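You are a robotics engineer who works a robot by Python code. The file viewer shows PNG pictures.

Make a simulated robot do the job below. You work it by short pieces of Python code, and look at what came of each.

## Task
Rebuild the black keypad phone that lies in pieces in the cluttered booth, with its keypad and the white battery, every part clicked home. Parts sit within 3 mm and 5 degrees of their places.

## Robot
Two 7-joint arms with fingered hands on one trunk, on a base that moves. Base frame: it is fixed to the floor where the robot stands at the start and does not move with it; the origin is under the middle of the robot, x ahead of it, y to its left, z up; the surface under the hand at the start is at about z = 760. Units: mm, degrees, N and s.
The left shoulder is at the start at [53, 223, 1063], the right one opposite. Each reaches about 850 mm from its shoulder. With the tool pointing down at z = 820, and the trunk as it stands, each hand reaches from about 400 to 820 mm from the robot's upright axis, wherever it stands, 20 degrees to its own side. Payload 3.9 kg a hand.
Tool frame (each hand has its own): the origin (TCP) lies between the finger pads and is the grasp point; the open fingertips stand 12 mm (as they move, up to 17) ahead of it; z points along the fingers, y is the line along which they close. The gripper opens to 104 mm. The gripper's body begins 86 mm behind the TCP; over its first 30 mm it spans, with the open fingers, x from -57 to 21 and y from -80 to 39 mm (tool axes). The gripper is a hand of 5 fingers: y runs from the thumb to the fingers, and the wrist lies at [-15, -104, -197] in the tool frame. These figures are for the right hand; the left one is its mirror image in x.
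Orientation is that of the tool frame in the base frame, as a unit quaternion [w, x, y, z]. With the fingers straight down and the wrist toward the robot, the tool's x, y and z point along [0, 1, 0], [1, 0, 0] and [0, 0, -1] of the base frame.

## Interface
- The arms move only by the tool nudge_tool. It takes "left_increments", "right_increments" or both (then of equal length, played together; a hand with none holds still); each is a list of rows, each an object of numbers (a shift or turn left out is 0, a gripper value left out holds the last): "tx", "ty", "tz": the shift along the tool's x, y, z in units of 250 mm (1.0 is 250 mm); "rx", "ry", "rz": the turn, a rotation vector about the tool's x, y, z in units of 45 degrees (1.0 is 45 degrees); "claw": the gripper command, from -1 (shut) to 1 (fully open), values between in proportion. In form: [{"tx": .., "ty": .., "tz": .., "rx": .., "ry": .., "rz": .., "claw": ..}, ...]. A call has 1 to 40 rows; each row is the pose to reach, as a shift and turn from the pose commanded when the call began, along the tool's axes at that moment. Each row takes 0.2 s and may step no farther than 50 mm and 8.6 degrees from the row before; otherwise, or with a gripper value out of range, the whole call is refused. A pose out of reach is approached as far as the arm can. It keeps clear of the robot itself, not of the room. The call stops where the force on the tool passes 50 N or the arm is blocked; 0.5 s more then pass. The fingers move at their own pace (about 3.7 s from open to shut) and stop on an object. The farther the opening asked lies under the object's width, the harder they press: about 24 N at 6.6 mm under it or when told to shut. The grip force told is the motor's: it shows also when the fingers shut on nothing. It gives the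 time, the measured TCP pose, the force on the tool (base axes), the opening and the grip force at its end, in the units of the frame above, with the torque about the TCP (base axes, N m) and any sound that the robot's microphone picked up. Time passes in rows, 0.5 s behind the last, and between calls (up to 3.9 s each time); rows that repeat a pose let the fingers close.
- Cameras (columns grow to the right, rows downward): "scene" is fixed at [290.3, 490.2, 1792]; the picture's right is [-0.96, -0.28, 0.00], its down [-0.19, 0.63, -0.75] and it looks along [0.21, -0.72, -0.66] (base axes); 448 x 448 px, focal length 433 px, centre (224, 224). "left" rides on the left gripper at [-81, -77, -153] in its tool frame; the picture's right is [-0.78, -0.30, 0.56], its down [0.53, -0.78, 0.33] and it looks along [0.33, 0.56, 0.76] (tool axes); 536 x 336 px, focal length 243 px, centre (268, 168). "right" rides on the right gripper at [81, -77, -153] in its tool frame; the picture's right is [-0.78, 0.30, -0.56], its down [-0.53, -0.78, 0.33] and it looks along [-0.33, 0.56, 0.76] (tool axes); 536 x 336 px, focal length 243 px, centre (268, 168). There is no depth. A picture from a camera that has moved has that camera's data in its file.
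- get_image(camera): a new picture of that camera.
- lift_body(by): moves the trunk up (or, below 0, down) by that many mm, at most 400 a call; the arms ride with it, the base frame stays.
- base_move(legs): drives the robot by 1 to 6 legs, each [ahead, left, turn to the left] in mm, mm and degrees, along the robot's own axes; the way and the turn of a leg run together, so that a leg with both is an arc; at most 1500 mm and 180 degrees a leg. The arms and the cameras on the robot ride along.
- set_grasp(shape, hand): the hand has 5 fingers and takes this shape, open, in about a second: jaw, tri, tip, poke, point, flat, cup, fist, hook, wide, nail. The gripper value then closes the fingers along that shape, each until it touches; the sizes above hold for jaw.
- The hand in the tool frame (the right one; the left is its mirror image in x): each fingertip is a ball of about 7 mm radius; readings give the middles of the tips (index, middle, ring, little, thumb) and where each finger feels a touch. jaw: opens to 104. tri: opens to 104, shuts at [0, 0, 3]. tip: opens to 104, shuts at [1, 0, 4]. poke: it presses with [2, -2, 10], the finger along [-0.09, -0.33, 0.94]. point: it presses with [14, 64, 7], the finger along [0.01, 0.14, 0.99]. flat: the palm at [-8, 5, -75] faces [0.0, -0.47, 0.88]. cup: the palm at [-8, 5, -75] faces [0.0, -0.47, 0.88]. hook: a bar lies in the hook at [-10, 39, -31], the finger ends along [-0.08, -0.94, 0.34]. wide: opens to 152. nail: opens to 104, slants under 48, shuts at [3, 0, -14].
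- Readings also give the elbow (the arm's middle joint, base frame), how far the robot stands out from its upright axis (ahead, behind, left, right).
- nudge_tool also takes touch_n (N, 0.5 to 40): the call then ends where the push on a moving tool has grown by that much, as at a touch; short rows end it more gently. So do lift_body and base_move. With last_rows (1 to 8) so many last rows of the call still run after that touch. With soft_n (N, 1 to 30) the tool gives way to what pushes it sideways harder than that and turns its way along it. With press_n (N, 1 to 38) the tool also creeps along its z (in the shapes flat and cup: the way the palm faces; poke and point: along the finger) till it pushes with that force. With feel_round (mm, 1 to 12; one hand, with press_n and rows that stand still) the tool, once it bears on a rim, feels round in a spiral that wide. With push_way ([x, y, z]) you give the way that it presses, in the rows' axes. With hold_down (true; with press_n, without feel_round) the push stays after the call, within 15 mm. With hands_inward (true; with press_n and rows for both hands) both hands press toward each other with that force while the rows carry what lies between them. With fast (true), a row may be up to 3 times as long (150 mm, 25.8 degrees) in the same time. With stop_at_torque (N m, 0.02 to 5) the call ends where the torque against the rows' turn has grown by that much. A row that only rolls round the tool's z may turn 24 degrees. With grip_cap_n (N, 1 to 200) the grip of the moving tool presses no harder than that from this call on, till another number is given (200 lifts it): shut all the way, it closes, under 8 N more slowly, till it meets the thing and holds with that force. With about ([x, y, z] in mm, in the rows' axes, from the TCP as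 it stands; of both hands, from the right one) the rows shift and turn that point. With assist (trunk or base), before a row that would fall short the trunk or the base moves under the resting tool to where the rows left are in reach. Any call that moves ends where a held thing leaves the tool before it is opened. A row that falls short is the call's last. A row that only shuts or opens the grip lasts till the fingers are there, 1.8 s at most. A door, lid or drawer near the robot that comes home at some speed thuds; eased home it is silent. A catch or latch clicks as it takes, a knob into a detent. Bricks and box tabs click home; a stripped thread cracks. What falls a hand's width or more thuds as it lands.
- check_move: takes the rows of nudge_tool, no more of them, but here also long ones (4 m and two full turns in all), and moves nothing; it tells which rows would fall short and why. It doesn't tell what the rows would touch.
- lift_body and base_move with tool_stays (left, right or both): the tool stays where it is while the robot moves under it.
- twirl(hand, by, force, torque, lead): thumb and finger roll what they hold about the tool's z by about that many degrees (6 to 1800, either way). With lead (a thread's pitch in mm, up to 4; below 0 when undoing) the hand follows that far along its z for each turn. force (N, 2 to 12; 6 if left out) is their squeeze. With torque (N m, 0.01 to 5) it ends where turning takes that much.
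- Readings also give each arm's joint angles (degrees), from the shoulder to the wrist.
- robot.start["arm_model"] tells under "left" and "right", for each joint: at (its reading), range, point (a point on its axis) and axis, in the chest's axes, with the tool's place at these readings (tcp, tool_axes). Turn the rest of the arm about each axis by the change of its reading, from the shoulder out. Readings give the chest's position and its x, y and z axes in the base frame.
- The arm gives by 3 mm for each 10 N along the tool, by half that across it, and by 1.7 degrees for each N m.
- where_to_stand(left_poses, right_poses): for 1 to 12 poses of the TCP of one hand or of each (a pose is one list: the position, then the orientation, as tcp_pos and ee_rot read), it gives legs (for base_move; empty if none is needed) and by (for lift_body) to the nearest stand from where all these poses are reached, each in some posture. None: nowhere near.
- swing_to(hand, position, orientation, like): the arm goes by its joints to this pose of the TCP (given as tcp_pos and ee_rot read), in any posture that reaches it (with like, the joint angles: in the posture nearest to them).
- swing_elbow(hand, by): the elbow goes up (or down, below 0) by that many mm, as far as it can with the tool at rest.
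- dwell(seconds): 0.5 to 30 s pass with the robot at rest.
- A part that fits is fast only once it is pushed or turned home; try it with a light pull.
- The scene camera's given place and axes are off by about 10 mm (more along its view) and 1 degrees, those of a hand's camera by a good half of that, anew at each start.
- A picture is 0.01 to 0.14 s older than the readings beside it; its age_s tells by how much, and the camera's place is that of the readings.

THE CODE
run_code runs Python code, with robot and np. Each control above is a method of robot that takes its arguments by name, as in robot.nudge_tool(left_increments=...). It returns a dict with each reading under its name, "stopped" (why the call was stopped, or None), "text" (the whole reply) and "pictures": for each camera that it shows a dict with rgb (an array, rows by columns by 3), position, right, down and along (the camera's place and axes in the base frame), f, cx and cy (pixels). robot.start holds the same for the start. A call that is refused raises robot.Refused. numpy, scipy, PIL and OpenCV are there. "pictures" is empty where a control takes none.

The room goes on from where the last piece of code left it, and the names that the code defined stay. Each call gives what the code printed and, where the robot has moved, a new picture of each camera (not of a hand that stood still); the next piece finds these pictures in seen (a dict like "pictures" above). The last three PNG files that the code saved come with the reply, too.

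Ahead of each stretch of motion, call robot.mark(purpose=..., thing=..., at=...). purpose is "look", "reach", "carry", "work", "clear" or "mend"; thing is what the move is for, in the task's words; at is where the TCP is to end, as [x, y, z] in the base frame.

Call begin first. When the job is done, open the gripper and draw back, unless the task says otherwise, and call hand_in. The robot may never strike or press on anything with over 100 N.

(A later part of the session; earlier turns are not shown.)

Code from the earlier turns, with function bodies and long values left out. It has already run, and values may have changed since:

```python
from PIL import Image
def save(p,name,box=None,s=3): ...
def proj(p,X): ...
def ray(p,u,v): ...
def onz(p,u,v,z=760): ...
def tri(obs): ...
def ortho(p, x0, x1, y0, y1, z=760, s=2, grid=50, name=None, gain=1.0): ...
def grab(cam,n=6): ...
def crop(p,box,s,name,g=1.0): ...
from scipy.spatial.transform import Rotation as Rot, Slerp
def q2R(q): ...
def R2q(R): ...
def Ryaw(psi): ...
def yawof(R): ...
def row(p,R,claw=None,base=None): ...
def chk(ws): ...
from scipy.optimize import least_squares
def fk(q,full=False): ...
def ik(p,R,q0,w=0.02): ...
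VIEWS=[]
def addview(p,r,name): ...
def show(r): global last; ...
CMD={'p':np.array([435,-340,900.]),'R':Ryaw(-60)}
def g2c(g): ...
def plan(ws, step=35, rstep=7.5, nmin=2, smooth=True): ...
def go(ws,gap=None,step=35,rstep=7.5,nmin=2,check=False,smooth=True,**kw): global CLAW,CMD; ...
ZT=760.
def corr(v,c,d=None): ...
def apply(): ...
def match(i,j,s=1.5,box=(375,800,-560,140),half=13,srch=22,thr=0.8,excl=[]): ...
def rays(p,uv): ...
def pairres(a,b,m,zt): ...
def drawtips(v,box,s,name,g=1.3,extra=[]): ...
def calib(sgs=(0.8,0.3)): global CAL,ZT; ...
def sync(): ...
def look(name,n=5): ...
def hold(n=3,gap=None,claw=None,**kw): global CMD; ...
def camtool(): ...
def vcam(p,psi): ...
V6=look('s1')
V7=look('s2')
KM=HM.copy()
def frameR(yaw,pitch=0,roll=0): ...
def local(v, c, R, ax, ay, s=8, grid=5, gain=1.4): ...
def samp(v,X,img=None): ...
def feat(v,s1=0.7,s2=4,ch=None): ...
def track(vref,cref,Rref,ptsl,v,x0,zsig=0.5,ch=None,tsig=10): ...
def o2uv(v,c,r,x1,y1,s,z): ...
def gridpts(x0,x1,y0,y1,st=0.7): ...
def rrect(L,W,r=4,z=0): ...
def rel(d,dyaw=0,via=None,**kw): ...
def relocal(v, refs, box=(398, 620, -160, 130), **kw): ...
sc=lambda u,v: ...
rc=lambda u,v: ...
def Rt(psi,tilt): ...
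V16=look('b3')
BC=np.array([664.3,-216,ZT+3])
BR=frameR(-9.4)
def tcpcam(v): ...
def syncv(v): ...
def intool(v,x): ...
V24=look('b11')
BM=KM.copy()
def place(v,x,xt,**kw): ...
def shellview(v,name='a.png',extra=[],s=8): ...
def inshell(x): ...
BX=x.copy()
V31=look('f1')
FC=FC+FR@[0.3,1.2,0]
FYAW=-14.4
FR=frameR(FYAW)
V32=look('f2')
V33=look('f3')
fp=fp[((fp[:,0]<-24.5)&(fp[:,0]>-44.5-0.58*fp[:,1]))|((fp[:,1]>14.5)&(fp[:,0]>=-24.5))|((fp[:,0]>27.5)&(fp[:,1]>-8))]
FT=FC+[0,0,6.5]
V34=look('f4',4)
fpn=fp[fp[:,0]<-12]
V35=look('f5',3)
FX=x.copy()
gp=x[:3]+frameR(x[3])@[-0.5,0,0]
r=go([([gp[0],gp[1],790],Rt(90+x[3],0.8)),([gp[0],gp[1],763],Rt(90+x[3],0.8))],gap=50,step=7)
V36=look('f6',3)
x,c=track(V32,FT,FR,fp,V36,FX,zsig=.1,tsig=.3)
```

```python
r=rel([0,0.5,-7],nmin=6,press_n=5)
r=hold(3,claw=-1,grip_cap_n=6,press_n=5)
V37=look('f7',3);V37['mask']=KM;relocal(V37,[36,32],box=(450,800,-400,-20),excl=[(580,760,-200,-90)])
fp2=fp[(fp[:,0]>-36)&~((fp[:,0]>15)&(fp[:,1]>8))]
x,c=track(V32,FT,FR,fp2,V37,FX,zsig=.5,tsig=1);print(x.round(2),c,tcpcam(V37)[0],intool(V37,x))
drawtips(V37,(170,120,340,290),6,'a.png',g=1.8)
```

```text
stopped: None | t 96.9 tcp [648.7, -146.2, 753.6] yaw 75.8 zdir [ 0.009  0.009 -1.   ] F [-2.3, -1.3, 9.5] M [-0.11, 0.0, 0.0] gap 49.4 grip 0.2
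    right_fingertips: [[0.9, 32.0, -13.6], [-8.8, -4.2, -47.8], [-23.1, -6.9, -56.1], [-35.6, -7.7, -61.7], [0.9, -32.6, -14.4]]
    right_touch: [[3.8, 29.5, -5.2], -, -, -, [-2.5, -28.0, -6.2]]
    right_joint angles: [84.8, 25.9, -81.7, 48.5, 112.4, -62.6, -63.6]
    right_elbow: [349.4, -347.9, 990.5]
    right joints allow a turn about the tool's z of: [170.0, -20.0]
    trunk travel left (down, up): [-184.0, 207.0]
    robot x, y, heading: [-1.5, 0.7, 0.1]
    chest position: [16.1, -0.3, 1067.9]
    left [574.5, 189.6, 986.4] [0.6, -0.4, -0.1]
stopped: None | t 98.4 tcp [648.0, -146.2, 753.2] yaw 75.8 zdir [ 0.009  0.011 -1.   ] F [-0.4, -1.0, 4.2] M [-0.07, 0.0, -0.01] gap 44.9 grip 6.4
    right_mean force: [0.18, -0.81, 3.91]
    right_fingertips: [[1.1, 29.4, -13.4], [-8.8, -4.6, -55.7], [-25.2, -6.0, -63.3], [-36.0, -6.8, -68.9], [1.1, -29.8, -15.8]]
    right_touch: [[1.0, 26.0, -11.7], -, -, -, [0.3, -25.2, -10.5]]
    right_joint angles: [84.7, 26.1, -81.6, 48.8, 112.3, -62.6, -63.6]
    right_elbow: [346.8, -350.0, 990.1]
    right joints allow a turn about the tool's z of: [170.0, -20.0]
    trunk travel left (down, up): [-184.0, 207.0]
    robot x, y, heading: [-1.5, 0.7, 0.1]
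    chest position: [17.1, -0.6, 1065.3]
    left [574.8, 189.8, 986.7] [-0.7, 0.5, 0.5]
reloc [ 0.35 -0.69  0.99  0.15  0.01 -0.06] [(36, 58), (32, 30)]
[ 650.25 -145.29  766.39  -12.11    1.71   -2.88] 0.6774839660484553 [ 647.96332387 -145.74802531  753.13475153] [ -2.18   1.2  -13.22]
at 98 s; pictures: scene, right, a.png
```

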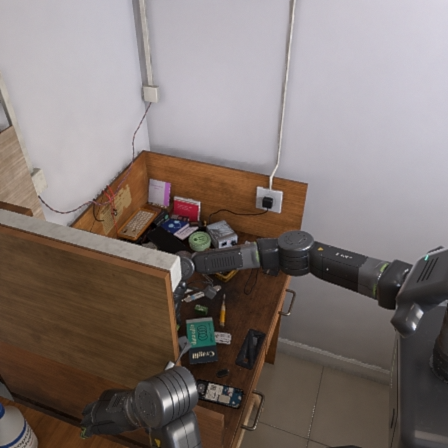

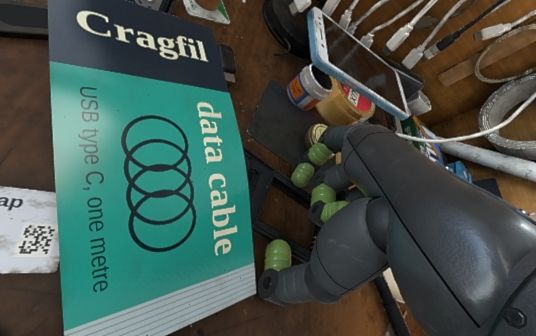

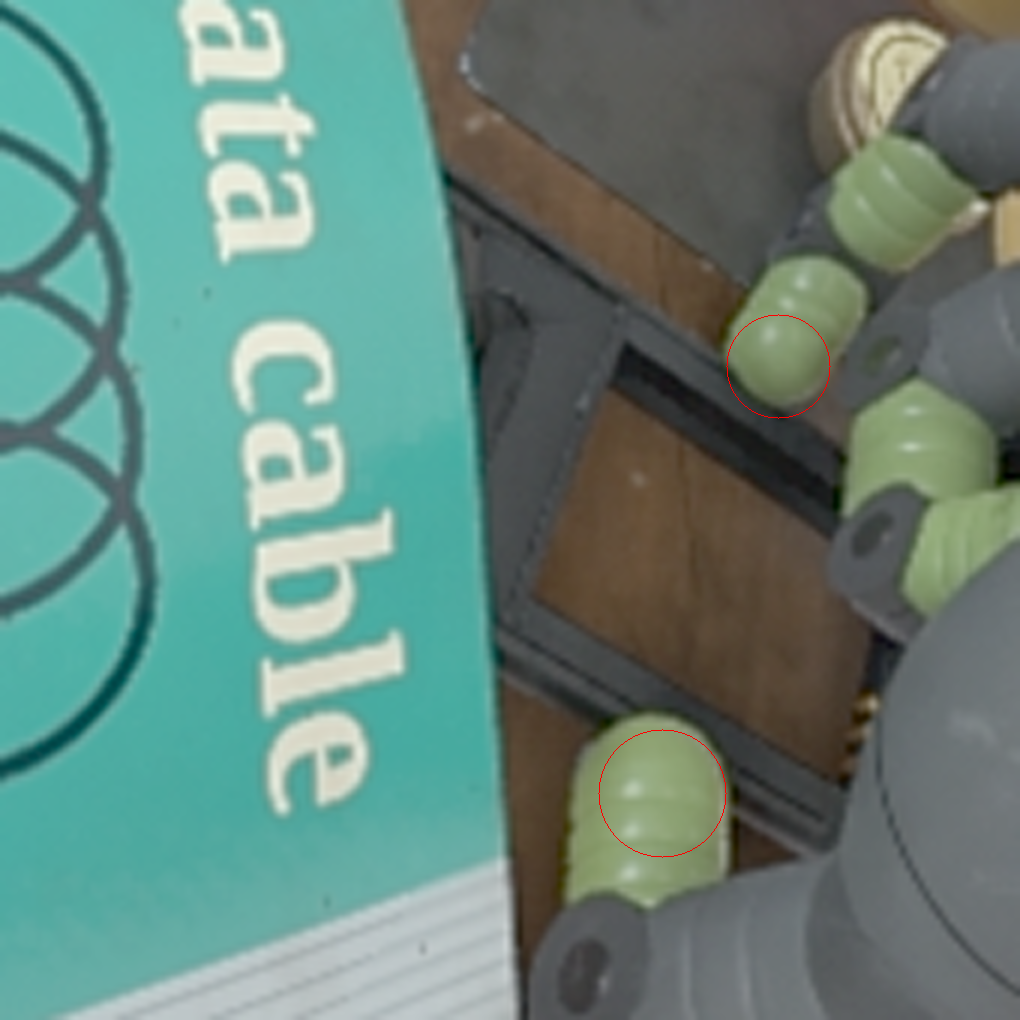

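```python
robot.mark(purpose='carry',thing='phone mid frame',at=[465,-33,765])
r=rel([0,0,18],step=4)
V38=look('f8',3);V38['mask']=BM;relocal(V38,[36,32],box=(450,800,-400,-20),excl=[(580,760,-200,-90)])
fp3=fp[~((fp[:,0]>15)&(fp[:,1]>8))]
x,c=track(V32,FT,FR,fp3,V38,x+[0,0,12,0,-x[4],-x[5]],zsig=4,tsig=8);print(x.round(2),c,tcpcam(V38)[0],intool(V38,x))
drawtips(V38,(170,120,340,290),6,'a.png',g=1.8)
```

```text
stopped: None | t 100.0 tcp [647.0, -146.7, 768.9] yaw 75.6 zdir [ 0.005  0.007 -1.   ] F [0.2, 0.1, 0.2] M [0.02, -0.01, 0.0] gap 44.7 grip 6.2
    right_fingertips: [[1.1, 29.4, -13.4], [-8.1, -2.6, -58.3], [-24.9, -5.0, -63.9], [-36.5, -6.1, -70.3], [1.0, -30.1, -13.9]]
    right_touch: [[1.1, 26.2, -12.4], -, -, -, [1.1, -24.9, -13.0]]
    right_joint angles: [85.9, 26.8, -81.2, 50.4, 111.8, -63.7, -61.9]
    right_elbow: [343.9, -354.3, 995.7]
    right joints allow a turn about the tool's z of: [170.0, -20.0]
    trunk travel left (down, up): [-184.0, 207.0]
    robot x, y, heading: [-1.5, 0.7, 0.1]
    chest position: [17.9, -0.1, 1067.2]
    left [575.0, 189.8, 986.5] [0.4, 0.4, 0.2]
reloc [-1.12 -1.04 -0.28  0.06 -0.07 -0.13] [(36, 64), (32, 56)]
[ 647.08 -145.5   781.82  -16.28   -1.48   -4.25] 0.7872673617599351 [ 647.45262287 -145.87407633  768.79393596] [  0.41   0.4  -13.02]
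at 100 s; pictures: scene, right, a.png
```

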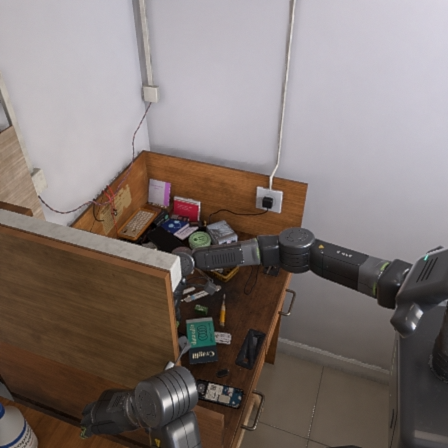

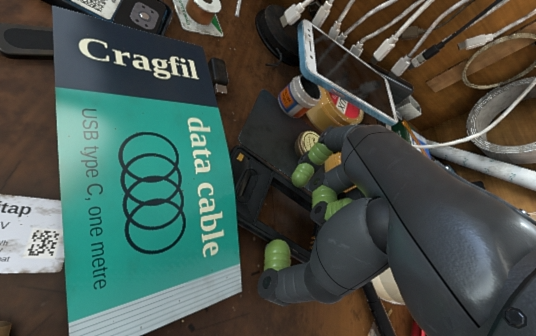

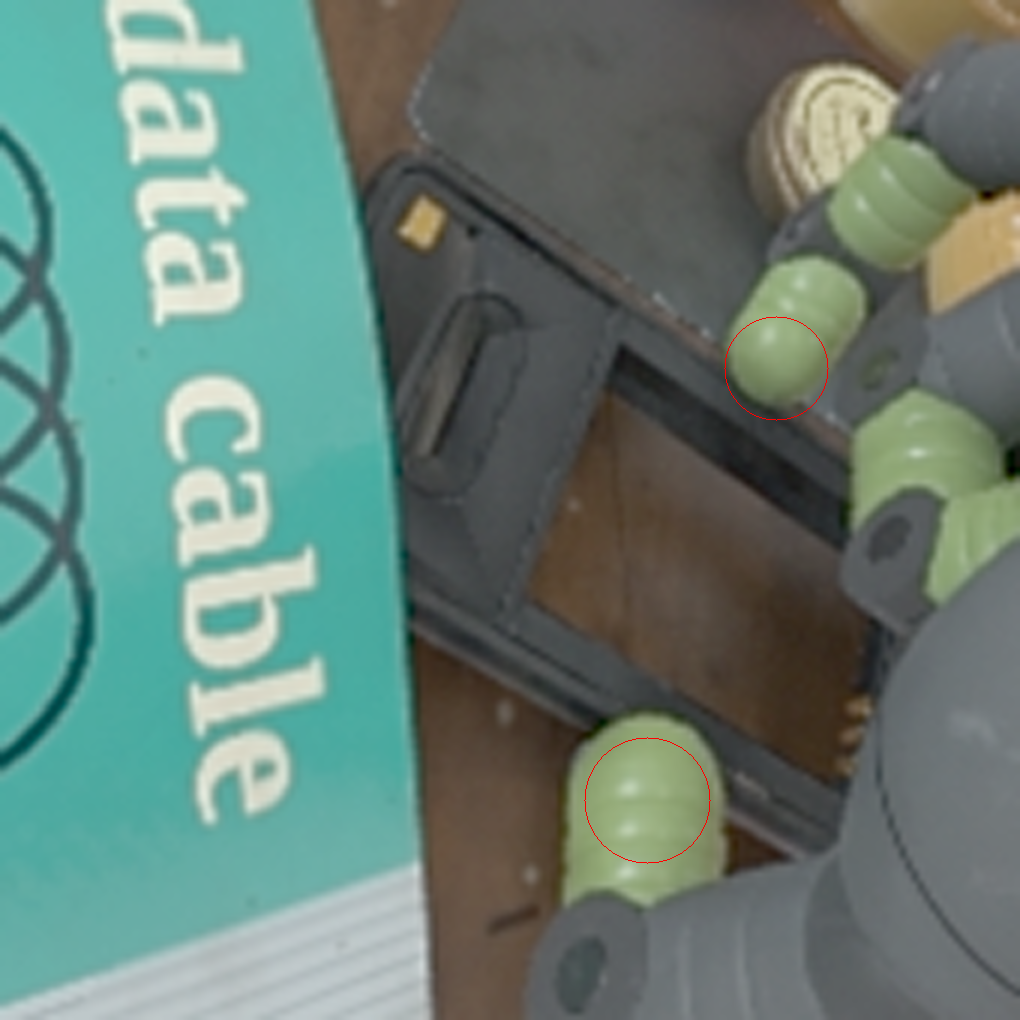

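```python
xb,c=track(V16,BC,BR,gridpts(-30,52,-18,19,.8),V31,BX,zsig=.1,tsig=.3);print(xb.round(2),c)
SC=np.array([xb[0]+.3,xb[1]+.7,ZT]);SYAW=xb[3]
syncv(V38)
w=[([662,-149,773],75.6),([664,-149,800],75.6),([655,-145,824],76),([625,-128,828],80),([510,-62,828],91),([472,-36,824],94),([SC[0]+1,SC[1],812],90+SYAW),([SC[0]+.5,SC[1],785],90+SYAW)]
r=go(w,step=14,rstep=3)
V39=look('f9');V39['mask']=BM;relocal(V39,[6,24],excl=[(400,535,-65,8)])
x,c=track(V32,FT,FR,fp3,V39,np.r_[tcpcam(V39)[0]+[-.4,.4,13],SYAW-1,-1,-2],zsig=.5,tsig=8);print(x.round(2),c,tcpcam(V39)[0],intool(V39,x),inshell(x))
crop(V39,(160,120,340,300),6,'b.png',2)
shellview(V39,extra=[local(V39,x[:3],frameR(*x[3:]),(-68,50),(-32,32),s=8,gain=2.2)])
```

```text
[463.48 -31.91 766.37   5.04  -0.05  -0.01] 0.8359856503733826
stopped: None | t 105.3 tcp [464.3, -32.0, 783.3] yaw 94.9 zdir [ 0.002 -0.004 -1.   ] F [-0.2, 0.8, 0.2] M [-0.02, 0.0, 0.0] gap 46.1 grip 5.7
    right_fingertips: [[0.6, 30.1, -12.8], [-8.1, -2.6, -58.3], [-24.8, -3.9, -66.3], [-36.7, -4.8, -71.0], [1.0, -30.1, -13.9]]
    right_touch: [[-1.7, 26.9, -7.6], -, -, -, [0.2, -24.0, -8.9]]
    right_joint angles: [87.0, 34.6, -87.4, 97.2, 102.0, -56.8, -39.5]
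    right_elbow: [332.0, -393.0, 1005.3]
    right joints allow a turn about the tool's z of: [180.0, -150.0]
    trunk travel left (down, up): [-184.0, 207.0]
    robot x, y, heading: [-1.5, 0.7, 0.1]
    chest position: [17.0, 0.4, 1064.5]
    left [575.0, 189.8, 986.4] [-0.8, 0.1, -0.3]
reloc [-0.94  0.02  0.23  0.02 -0.27  0.05] [(6, 27), (24, 35)]
[461.42 -28.91 798.07  -1.29  -6.22   4.3 ] 0.41850105976553076 [463.57759063 -31.49606592 784.95760971] [  1.97   2.7  -13.12] [-2.16  2.5  38.05 -6.32 -6.22  4.3 ]
at 105 s; pictures: scene, right, b.png, a.png
```

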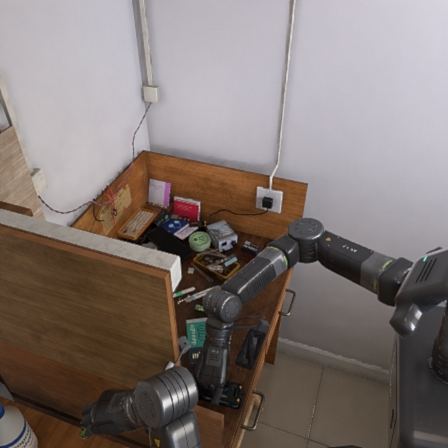

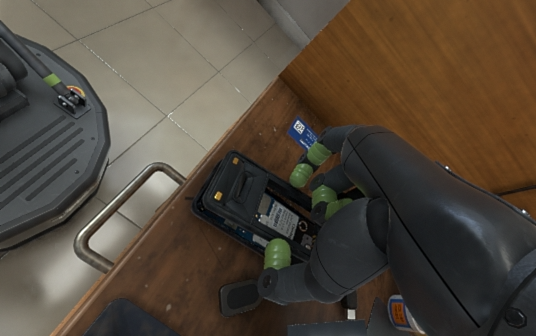

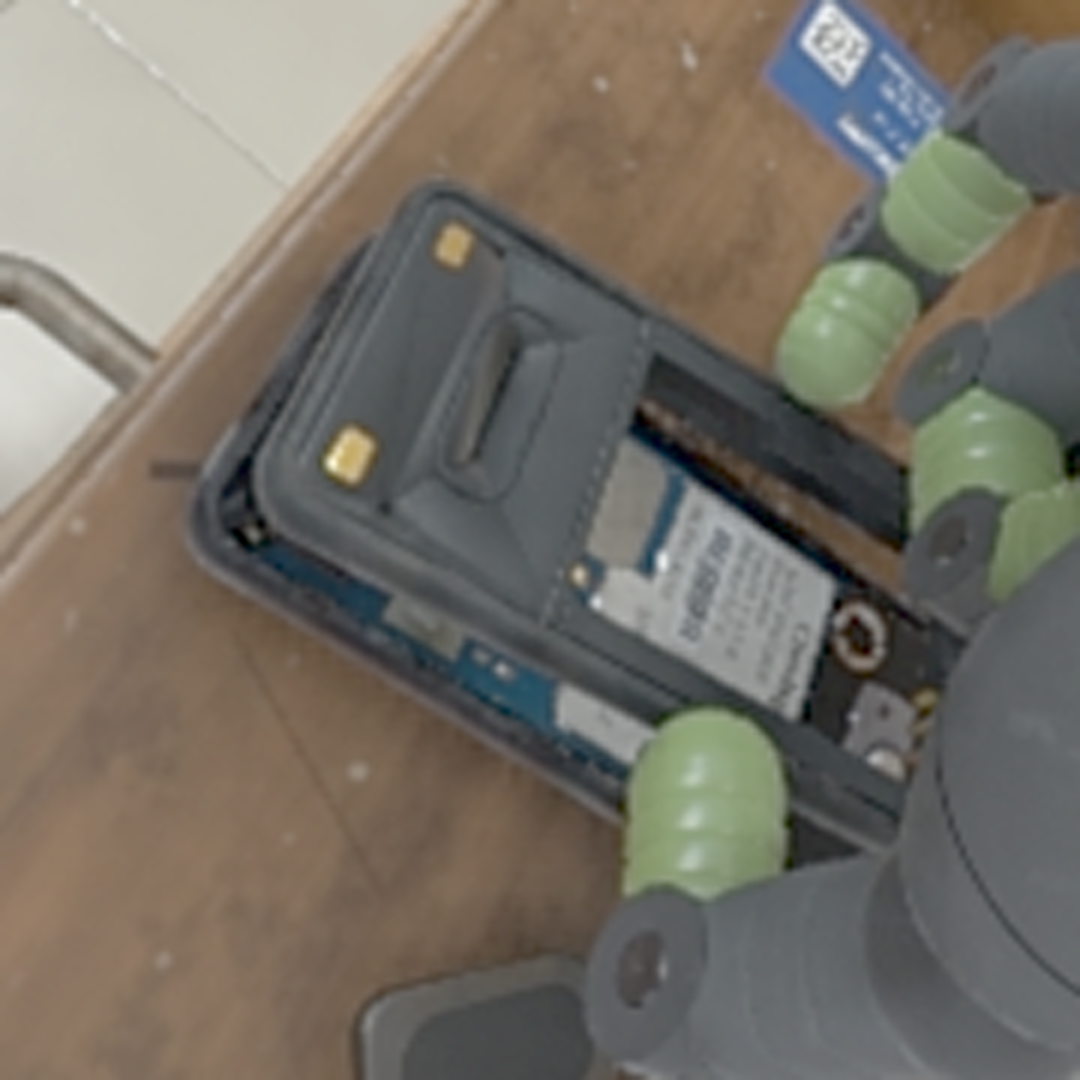

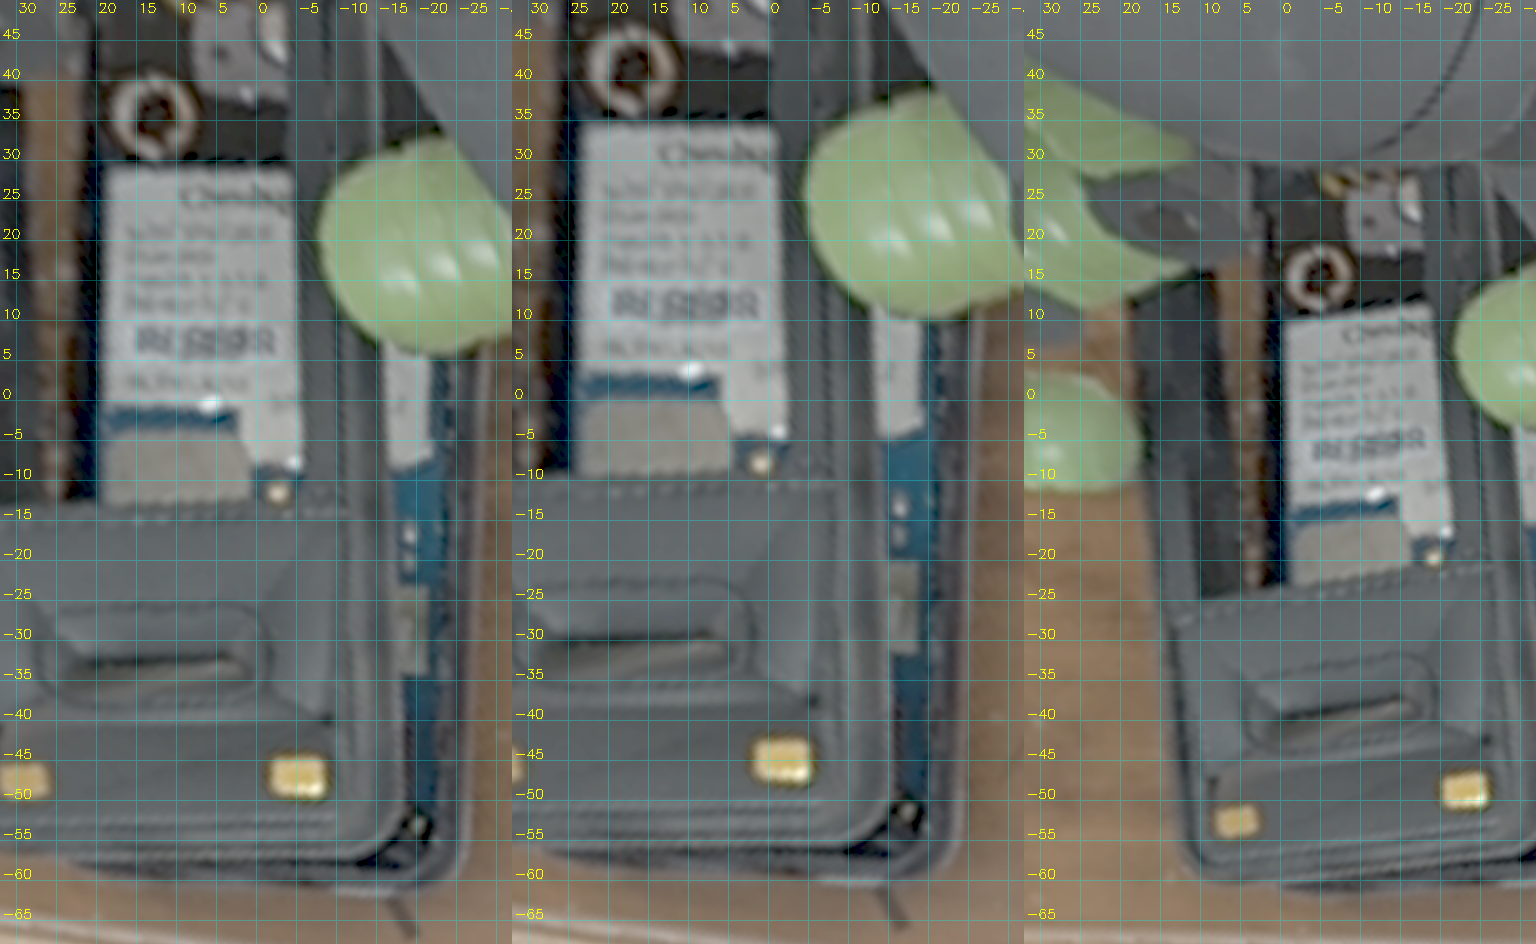

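```python
def pnp(v,Pl,U,x0,zsig=5,tsig=10,sig=.4):
    Pl=np.array(Pl,float);U=np.array(U,float)
    s=least_squares(lambda x:np.r_[((proj(v,x[:3]+Pl@frameR(*x[3:]).T)-U)/sig).ravel(),(x[2]-x0[2])/zsig,x[4:]/tsig],np.array(x0,float))
    return s.x,(s.fun[:-3]*sig).round(1)
U=np.array([(453,246),(350,457),(655,350),(562,590),(925,702)])/6+[160,120]
Pl=[(-52.6,15.1,.3),(-52.6,-15.1,.3),(-23.2,17.7,.3),(-23.2,-17.9,.3),(28.6,-4.7,-1.5)]
x,e=pnp(V39,Pl,U,[463.5,-31.5,794,5,0,0]);print(x.round(2),e,intool(V39,x))
fp4=fp3[(fp3[:,0]<-24.5)|((fp3[:,1]>15.5)&(fp3[:,1]<21))]
x2,c=track(V32,FT,FR,fp4,V39,x,zsig=.5,tsig=8);print(x2.round(2),c,intool(V39,x2))
bw=gridpts(-8,41,0,20,.7);bw=np.r_[bw,gridpts(-35,4,-19,-16,.7)]
xb,c=track(V16,BC,BR,bw,V39,[464.5,-32,766.37,3,0,0],zsig=.05,tsig=.1);print('board',xb.round(2),c)
SC=np.array([xb[0]+.3,xb[1]+.9,ZT]);SYAW=xb[3]
shellview(V39,extra=[local(V39,x[:3],frameR(*x[3:]),(-68,50),(-32,32),s=8,gain=2.2)])
```

```text
[463.54 -29.99 793.17   4.82  -5.78  -1.41] [ 0.1  0.2 -0.3 -1.1  0.2  0.4  0.   1.2 -0.  -0.8] [-0.07  1.46 -8.22]
[462.93 -30.09 793.1    5.16  -3.07  -4.85] 0.6952496005506182 [ 0.55  1.42 -8.15]
board [464.84 -31.89 766.37   4.3   -0.02   0.  ] 0.9340719301592071
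at 105 s; pictures: a.png
```

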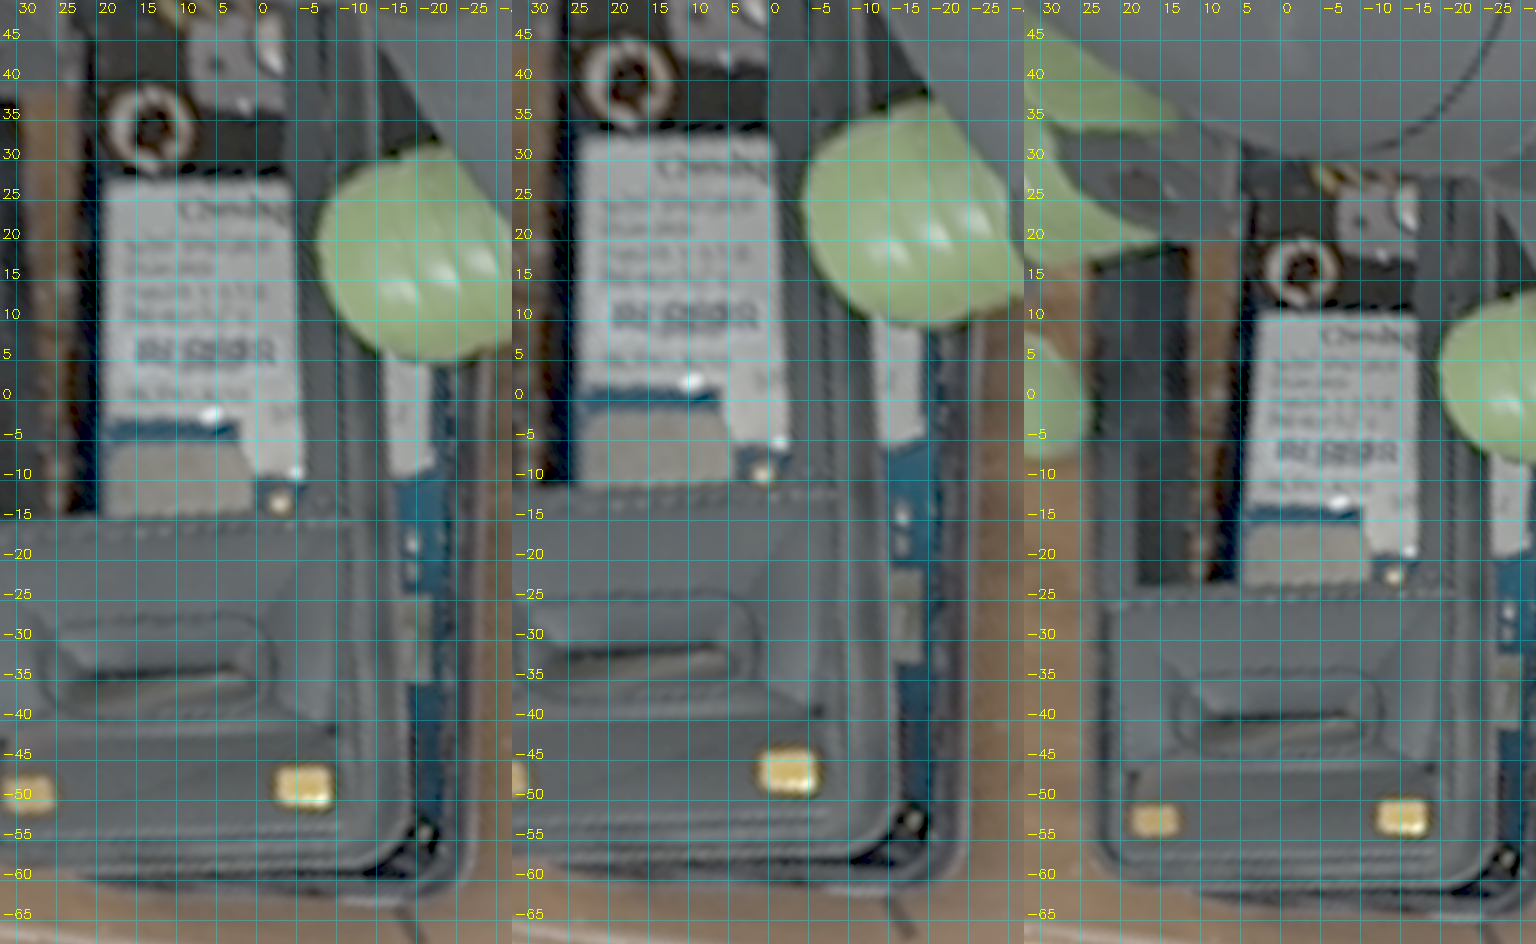

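```python
from scipy.ndimage import gaussian_filter1d
def edgefit(v,c,yaw,segs,it=3,w=2.5,verbose=True,ch='lum'):
    # segs: (axis, value, from, to, h, sign): edge at local axis=value; sign=+1 if brighter outward
    g=np.array(v['rgb']).astype(np.float32);img=np.log(8+g[...,0]) if ch=='lum' else np.log(8+g[...,0])-np.log(8+g[...,2])
    c=np.array(c,float)
    for k in range(it):
        A=[];b=[];R=frameR(yaw);rep=[]
        for ax,val,a0,a1,h,sg in segs:
            o=[]
            for tt in np.arange(a0,a1,4.):
                ds=np.arange(-w,w+.01,.1);n=np.zeros(3);n[ax]=np.sign(val);pr=0
                for e in np.arange(-2,2.1,.5):
                    p=np.zeros(3);p[ax]=val;p[1-ax]=tt+e;p[2]=h
                    pr=pr+samp(v,c+(p+ds[:,None]*n)@R.T,img)
                d=ds[np.argmax(sg*gaussian_filter1d(pr,4,order=1,mode='nearest'))];p[1-ax]=tt
                A.append([n[0],n[1],-p[1]*n[0]+p[0]*n[1]]);b.append(d);o.append(round(float(d),1))
            rep.append(o)
        A=np.array(A);b=np.array(b)
        s=least_squares(lambda u:np.r_[A@u-b,u*[.03,.03,1]],np.zeros(3),loss='soft_l1',f_scale=.3).x
        if it>1: c=c+R@[s[0],s[1],0];yaw+=np.degrees(s[2])
    if verbose: print(rep)
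    return c,yaw
print(edgefit(V24,[466.65,-31.2,ZT],3.3,[(1,-24.2,-48,10,1,1),(0,-59.8,-14,15,1,1)],it=1))
print(edgefit(V7,[465.3,-24.8,ZT],-2.3,[(1,-24.2,-48,-20,1,1),(0,-59.8,-14,15,1,1),(1,24.4,-52,-44,8.8,1)],it=1))
print(edgefit(V6,[465.3,-24.8,ZT],-2.3,[(1,-24.2,-48,50,1,1),(0,-59.8,-14,15,1,1),(1,24.4,-50,45,8.8,1),(0,59.5,-16,10,8.8,1)],it=1))
print(edgefit(V39,SC+frameR(SYAW)@[-1.1,-1.7,0],2.7,[(1,-24.2,-48,6,1,1),(0,-59.8,-14,10,1,1),(1,24.4,-10,38,8.8,1)]))
```

```text
[[-0.1, 0.0, 0.1, 0.0, -0.1, 0.0, 0.0, -0.2, -0.2, 0.0, 0.0, 0.0, -0.2, -0.2, -0.1], [-1.8, -1.8, 0.7, 0.7, 0.5, 0.5, 0.6, -1.8]]
(array([466.65      , -31.2       , 760.01473409]), 3.3)
[[-0.2, -0.2, -0.1, -0.1, -0.2, -0.2, -0.2], [0.9, 0.8, 0.6, 0.7, 0.6, 0.7, 0.4, 0.5], [0.0, -0.3]]
(array([465.3       , -24.8       , 760.01473409]), -2.3)
[[0.5, 0.5, 0.6, 0.8, 0.7, 0.7, 0.6, 0.6, 0.6, 0.6, 0.7, 0.8, 0.8, 1.0, 1.1, 1.1, 1.0, 1.0, 1.0, 0.9, 1.0, 1.0, 1.4, 1.3, 1.3], [0.9, 0.7, 0.6, 0.8, 0.7, 0.6, 0.5, 0.6], [-0.2, -0.5, -0.4, -0.1, -0.3, -0.1, 0.3, -0.4, -0.7, -0.6, 0.1, -0.6, -0.7, -0.8, -0.3, -0.8, -0.9, -0.9, -0.8, -0.8, -1.0, -0.7, -0.7, -1.0], [-1.1, -0.9, -1.2, -1.2, -1.1, -1.5, -1.4]]
(array([465.3       , -24.8       , 760.01473409]), -2.3)
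[[0.0, 0.1, 0.1, 0.0, -0.1, 0.0, 0.0, -0.1, -0.1, 0.0, -0.1, -0.1, -0.3, -0.3], [-1.6, -1.8, 1.0, 0.9, 0.7, -0.5], [-0.2, -0.4, 0.3, 0.5, 0.2, -0.3, -0.2, 0.2, 0.0, -0.2, -0.3, -0.1]]
(array([465.22635319, -32.15673352, 760.01473409]), np.float64(2.514123529088332))
at 105 s; pictures: none, as the robot has not moved
```

```python
SC=np.array([464.6,-32.2,ZT]);SYAW=2.5
xm=np.array([463.25,-30.05,793.15,5.0,-4.4,-3.0])
xt=np.array([SC[0]-.2,SC[1],779,SYAW,-0.8,-0.7])
r=place(V39,xm,xt,step=5)
V40=look('f10');V40['mask']=BM;relocal(V40,[6,24,39],excl=[(400,535,-65,8)])
def carry(v0,x0,v1):
    p0,R0=tcpcam(v0);p1,R1=tcpcam(v1);D=R1@R0.T
    return np.r_[p1+D@(x0[:3]-p0),Rot.from_matrix(D@frameR(*x0[3:])).as_euler('ZYX',degrees=True)]
x=carry(V39,xm,V40);print(x.round(2),inshell(x))
fh=gridpts(-58,-25,-22,22,.7)
x,c=track(V39,xm[:3],frameR(*xm[3:]),fh,V40,x,zsig=.3);print(x.round(2),c,inshell(x))
crop(V40,(160,120,340,300),6,'b.png',2)
shellview(V40,extra=[local(V40,x[:3],frameR(*x[3:]),(-68,50),(-32,32),s=8,gain=2.2)])
```

```text
shift [  0.56  -1.86 -14.2 ]
stopped: None | t 106.7 tcp [463.6, -32.3, 770.1] yaw 92.8 zdir [-0.063  0.034 -0.997] F [-0.5, -0.1, -0.5] M [-0.01, 0.01, 0.01] gap 46.1 grip 6.0
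    right_fingertips: [[0.6, 30.1, -12.8], [-8.1, -2.6, -58.3], [-24.8, -3.9, -66.3], [-36.7, -4.8, -71.0], [1.0, -30.1, -13.9]]
    right_touch: [[-2.7, 25.9, -7.1], -, -, -, [0.2, -24.3, -9.2]]
    right_joint angles: [84.0, 34.8, -86.4, 94.4, 105.0, -56.3, -41.4]
    right_elbow: [326.9, -395.4, 991.9]
    right joints allow a turn about the tool's z of: [190.0, -140.0]
    trunk travel left (down, up): [-184.0, 207.0]
    robot x, y, heading: [-1.5, 0.7, 0.1]
    chest position: [16.9, 0.3, 1064.6]
    left [574.9, 189.9, 986.4] [0.1, 0.5, -0.7]
reloc [ 0.11 -0.59  1.04  0.03 -0.12  0.  ] [(6, 28), (24, 36), (39, 39)]
[464.37 -31.85 778.69   2.78  -0.9   -0.51] [-0.21  0.36 18.68  0.28 -0.9  -0.51]
[464.39 -31.75 778.68   2.84  -1.04  -0.45] 0.9798297418127081 [-0.19  0.45 18.67  0.34 -1.04 -0.45]
at 107 s; pictures: scene, right, b.png, a.png
```

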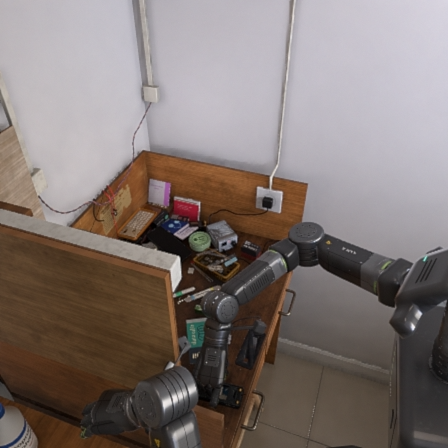

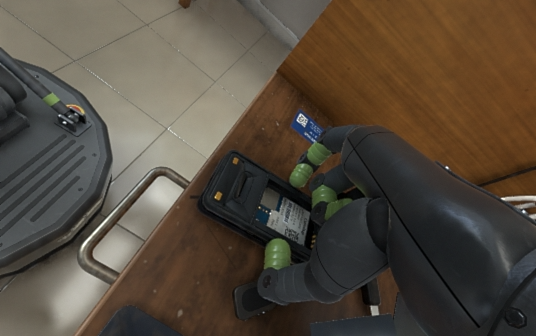

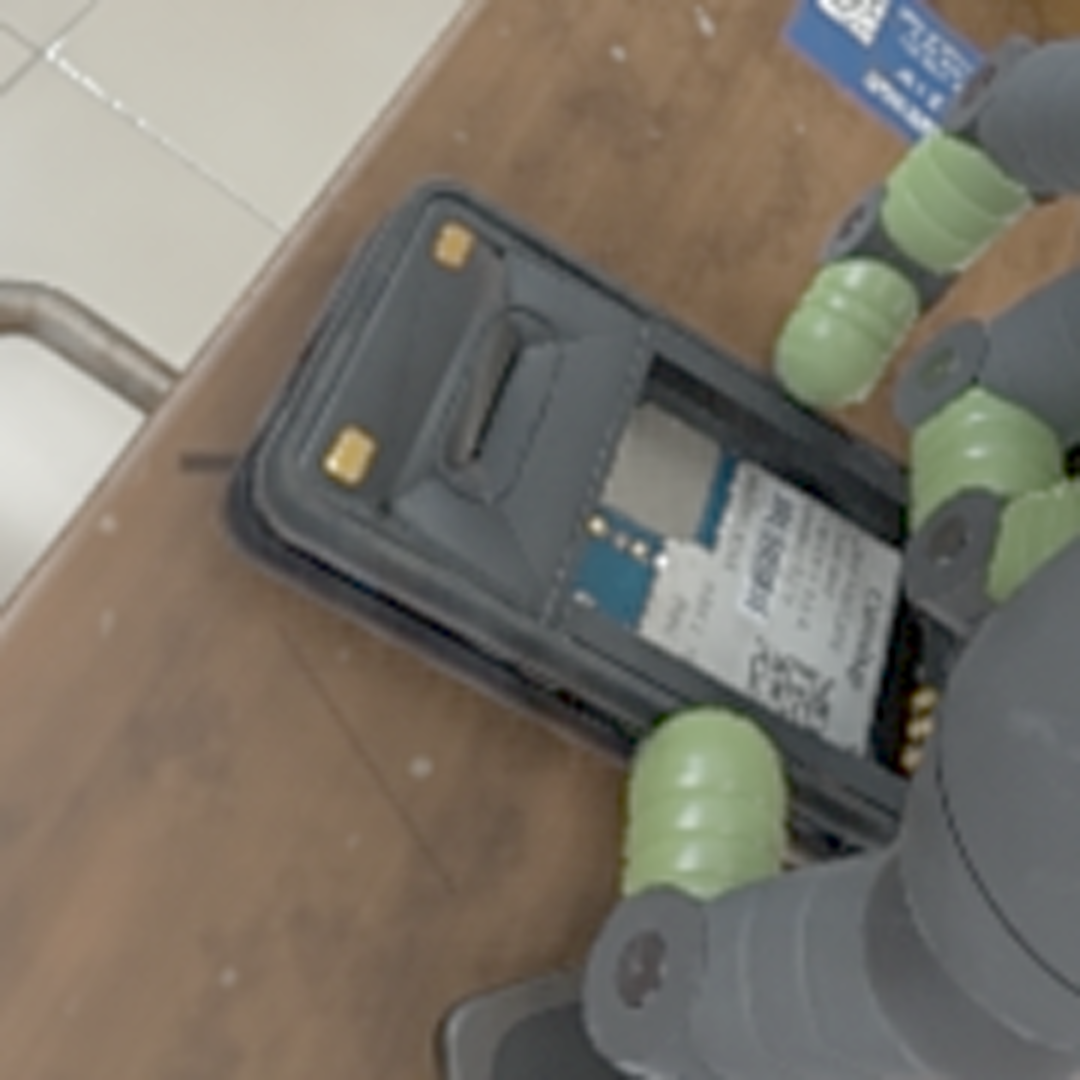

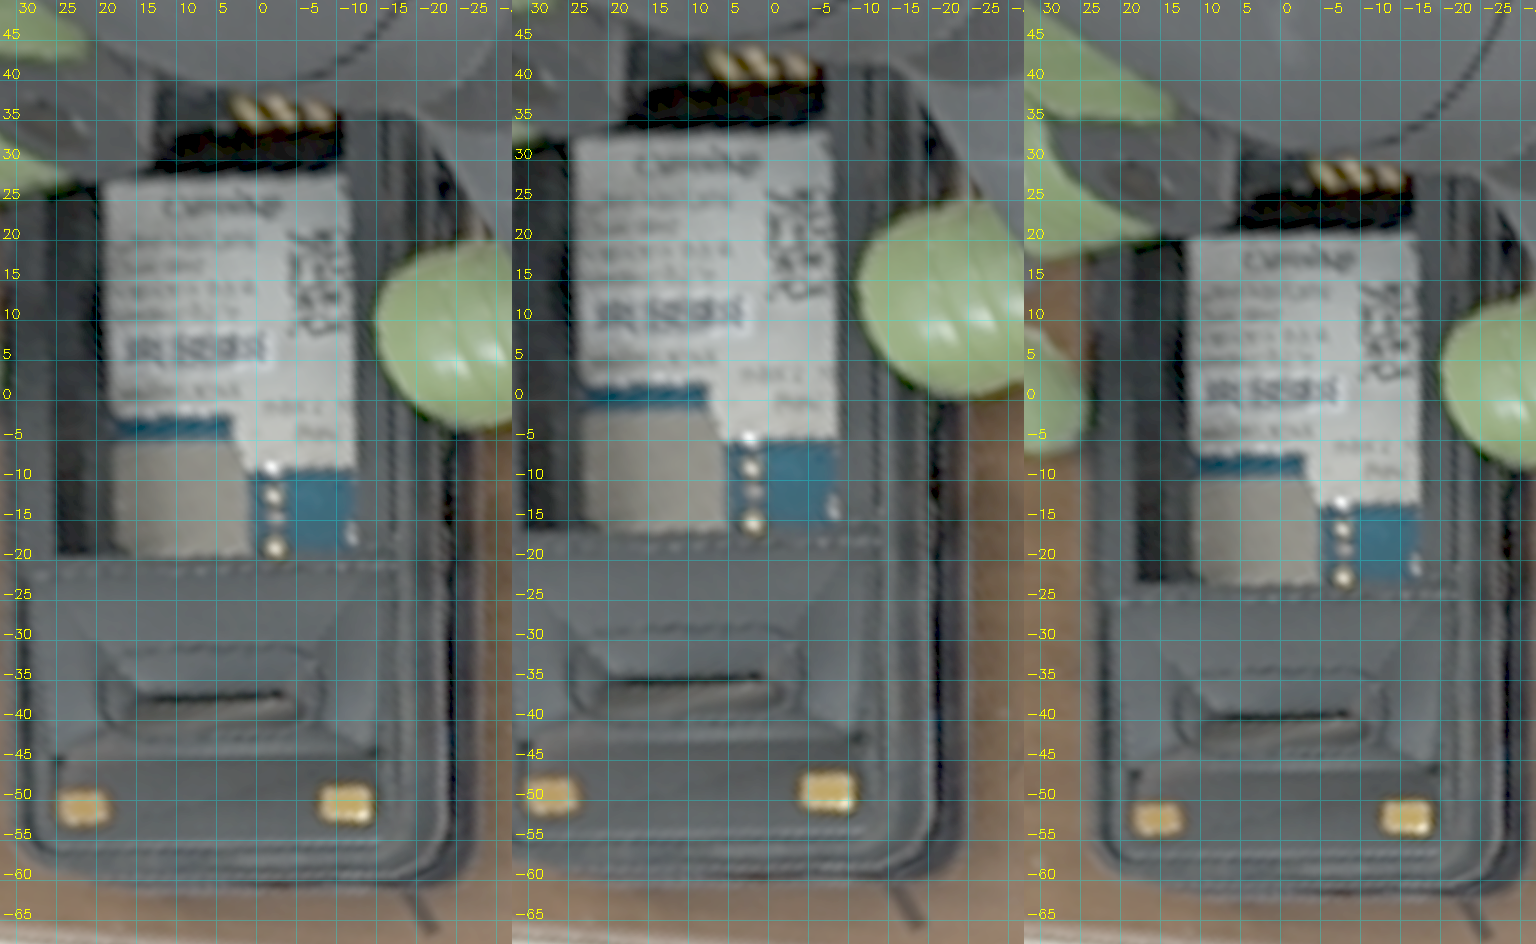

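```python
r=rel([0,-0.8,-4.5],dyaw=-0.5,step=1.2,touch_n=1.5,smooth=False)
V41=look('f11',4);V41['mask']=BM;relocal(V41,[6,24,39],excl=[(400,535,-65,8)])
x,c=track(V39,xm[:3],frameR(*xm[3:]),fh,V41,carry(V40,x,V41),zsig=1);print(x.round(2),c,inshell(x),intool(V41,x))
print(edgefit(V41,SC,SYAW,[(1,-24.2,-48,-4,1,1),(0,-60.0,-14,10,1,1)],it=1))
crop(V41,(160,120,340,300),6,'b.png',2)
shellview(V41,extra=[local(V41,x[:3],frameR(*x[3:]),(-68,50),(-32,32),s=8,gain=2.2)])
```

```text
stopped: stopped in row 4 (right hand): the force on the tool changed by as much as was asked; the commanded pose now lies on the row's line, as far along as the tool got | t 108.3 tcp [466.3, -33.4, 767.5] yaw 92.1 zdir [-0.065  0.037 -0.997] F [0.5, -0.2, 1.4] M [0.02, 0.03, 0.01] gap 46.1 grip 6.3
    right_fingertips: [[0.6, 30.1, -12.8], [-8.1, -2.6, -58.3], [-24.8, -3.9, -66.3], [-36.7, -4.8, -71.0], [1.0, -30.1, -13.9]]
    right_touch: [[-1.4, 27.3, -7.2], -, -, -, [0.3, -23.5, -9.2]]
    right_joint angles: [83.6, 34.9, -86.4, 94.4, 104.5, -55.8, -41.0]
    right_elbow: [322.1, -389.7, 986.6]
    right joints allow a turn about the tool's z of: [190.0, -140.0]
    trunk travel left (down, up): [-183.0, 208.0]
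    robot x, y, heading: [-1.5, 0.7, 0.1]
    chest position: [16.8, 0.4, 1064.6]
    stopped in row 4 (right hand): the force on the tool changed by as much as was asked; the commanded pose now lies on the row's line, as far along as the tool got
    left [573.4, 189.6, 984.9] [0.1, -0.2, 0.2]
reloc [ 0.27 -0.79  0.45  0.06 -0.1   0.06] [(6, 28), (24, 33), (39, 39)]
[464.34 -31.83 774.93   2.78   1.47  -1.1 ] 0.9437326819351166 [-0.24  0.38 14.91  0.28  1.47 -1.1 ] [ 0.4   1.54 -7.89]
[[0.1, 0.3, 0.3, 0.2, 0.1, 0.1, 0.0, 0.1, 0.0, 0.1, 0.0], [-0.1, 0.0, 0.0, 0.1, -0.1, 0.0]]
(array([464.6       , -32.2       , 760.01473409]), 2.5)
at 108 s; pictures: scene, right, b.png, a.png
```

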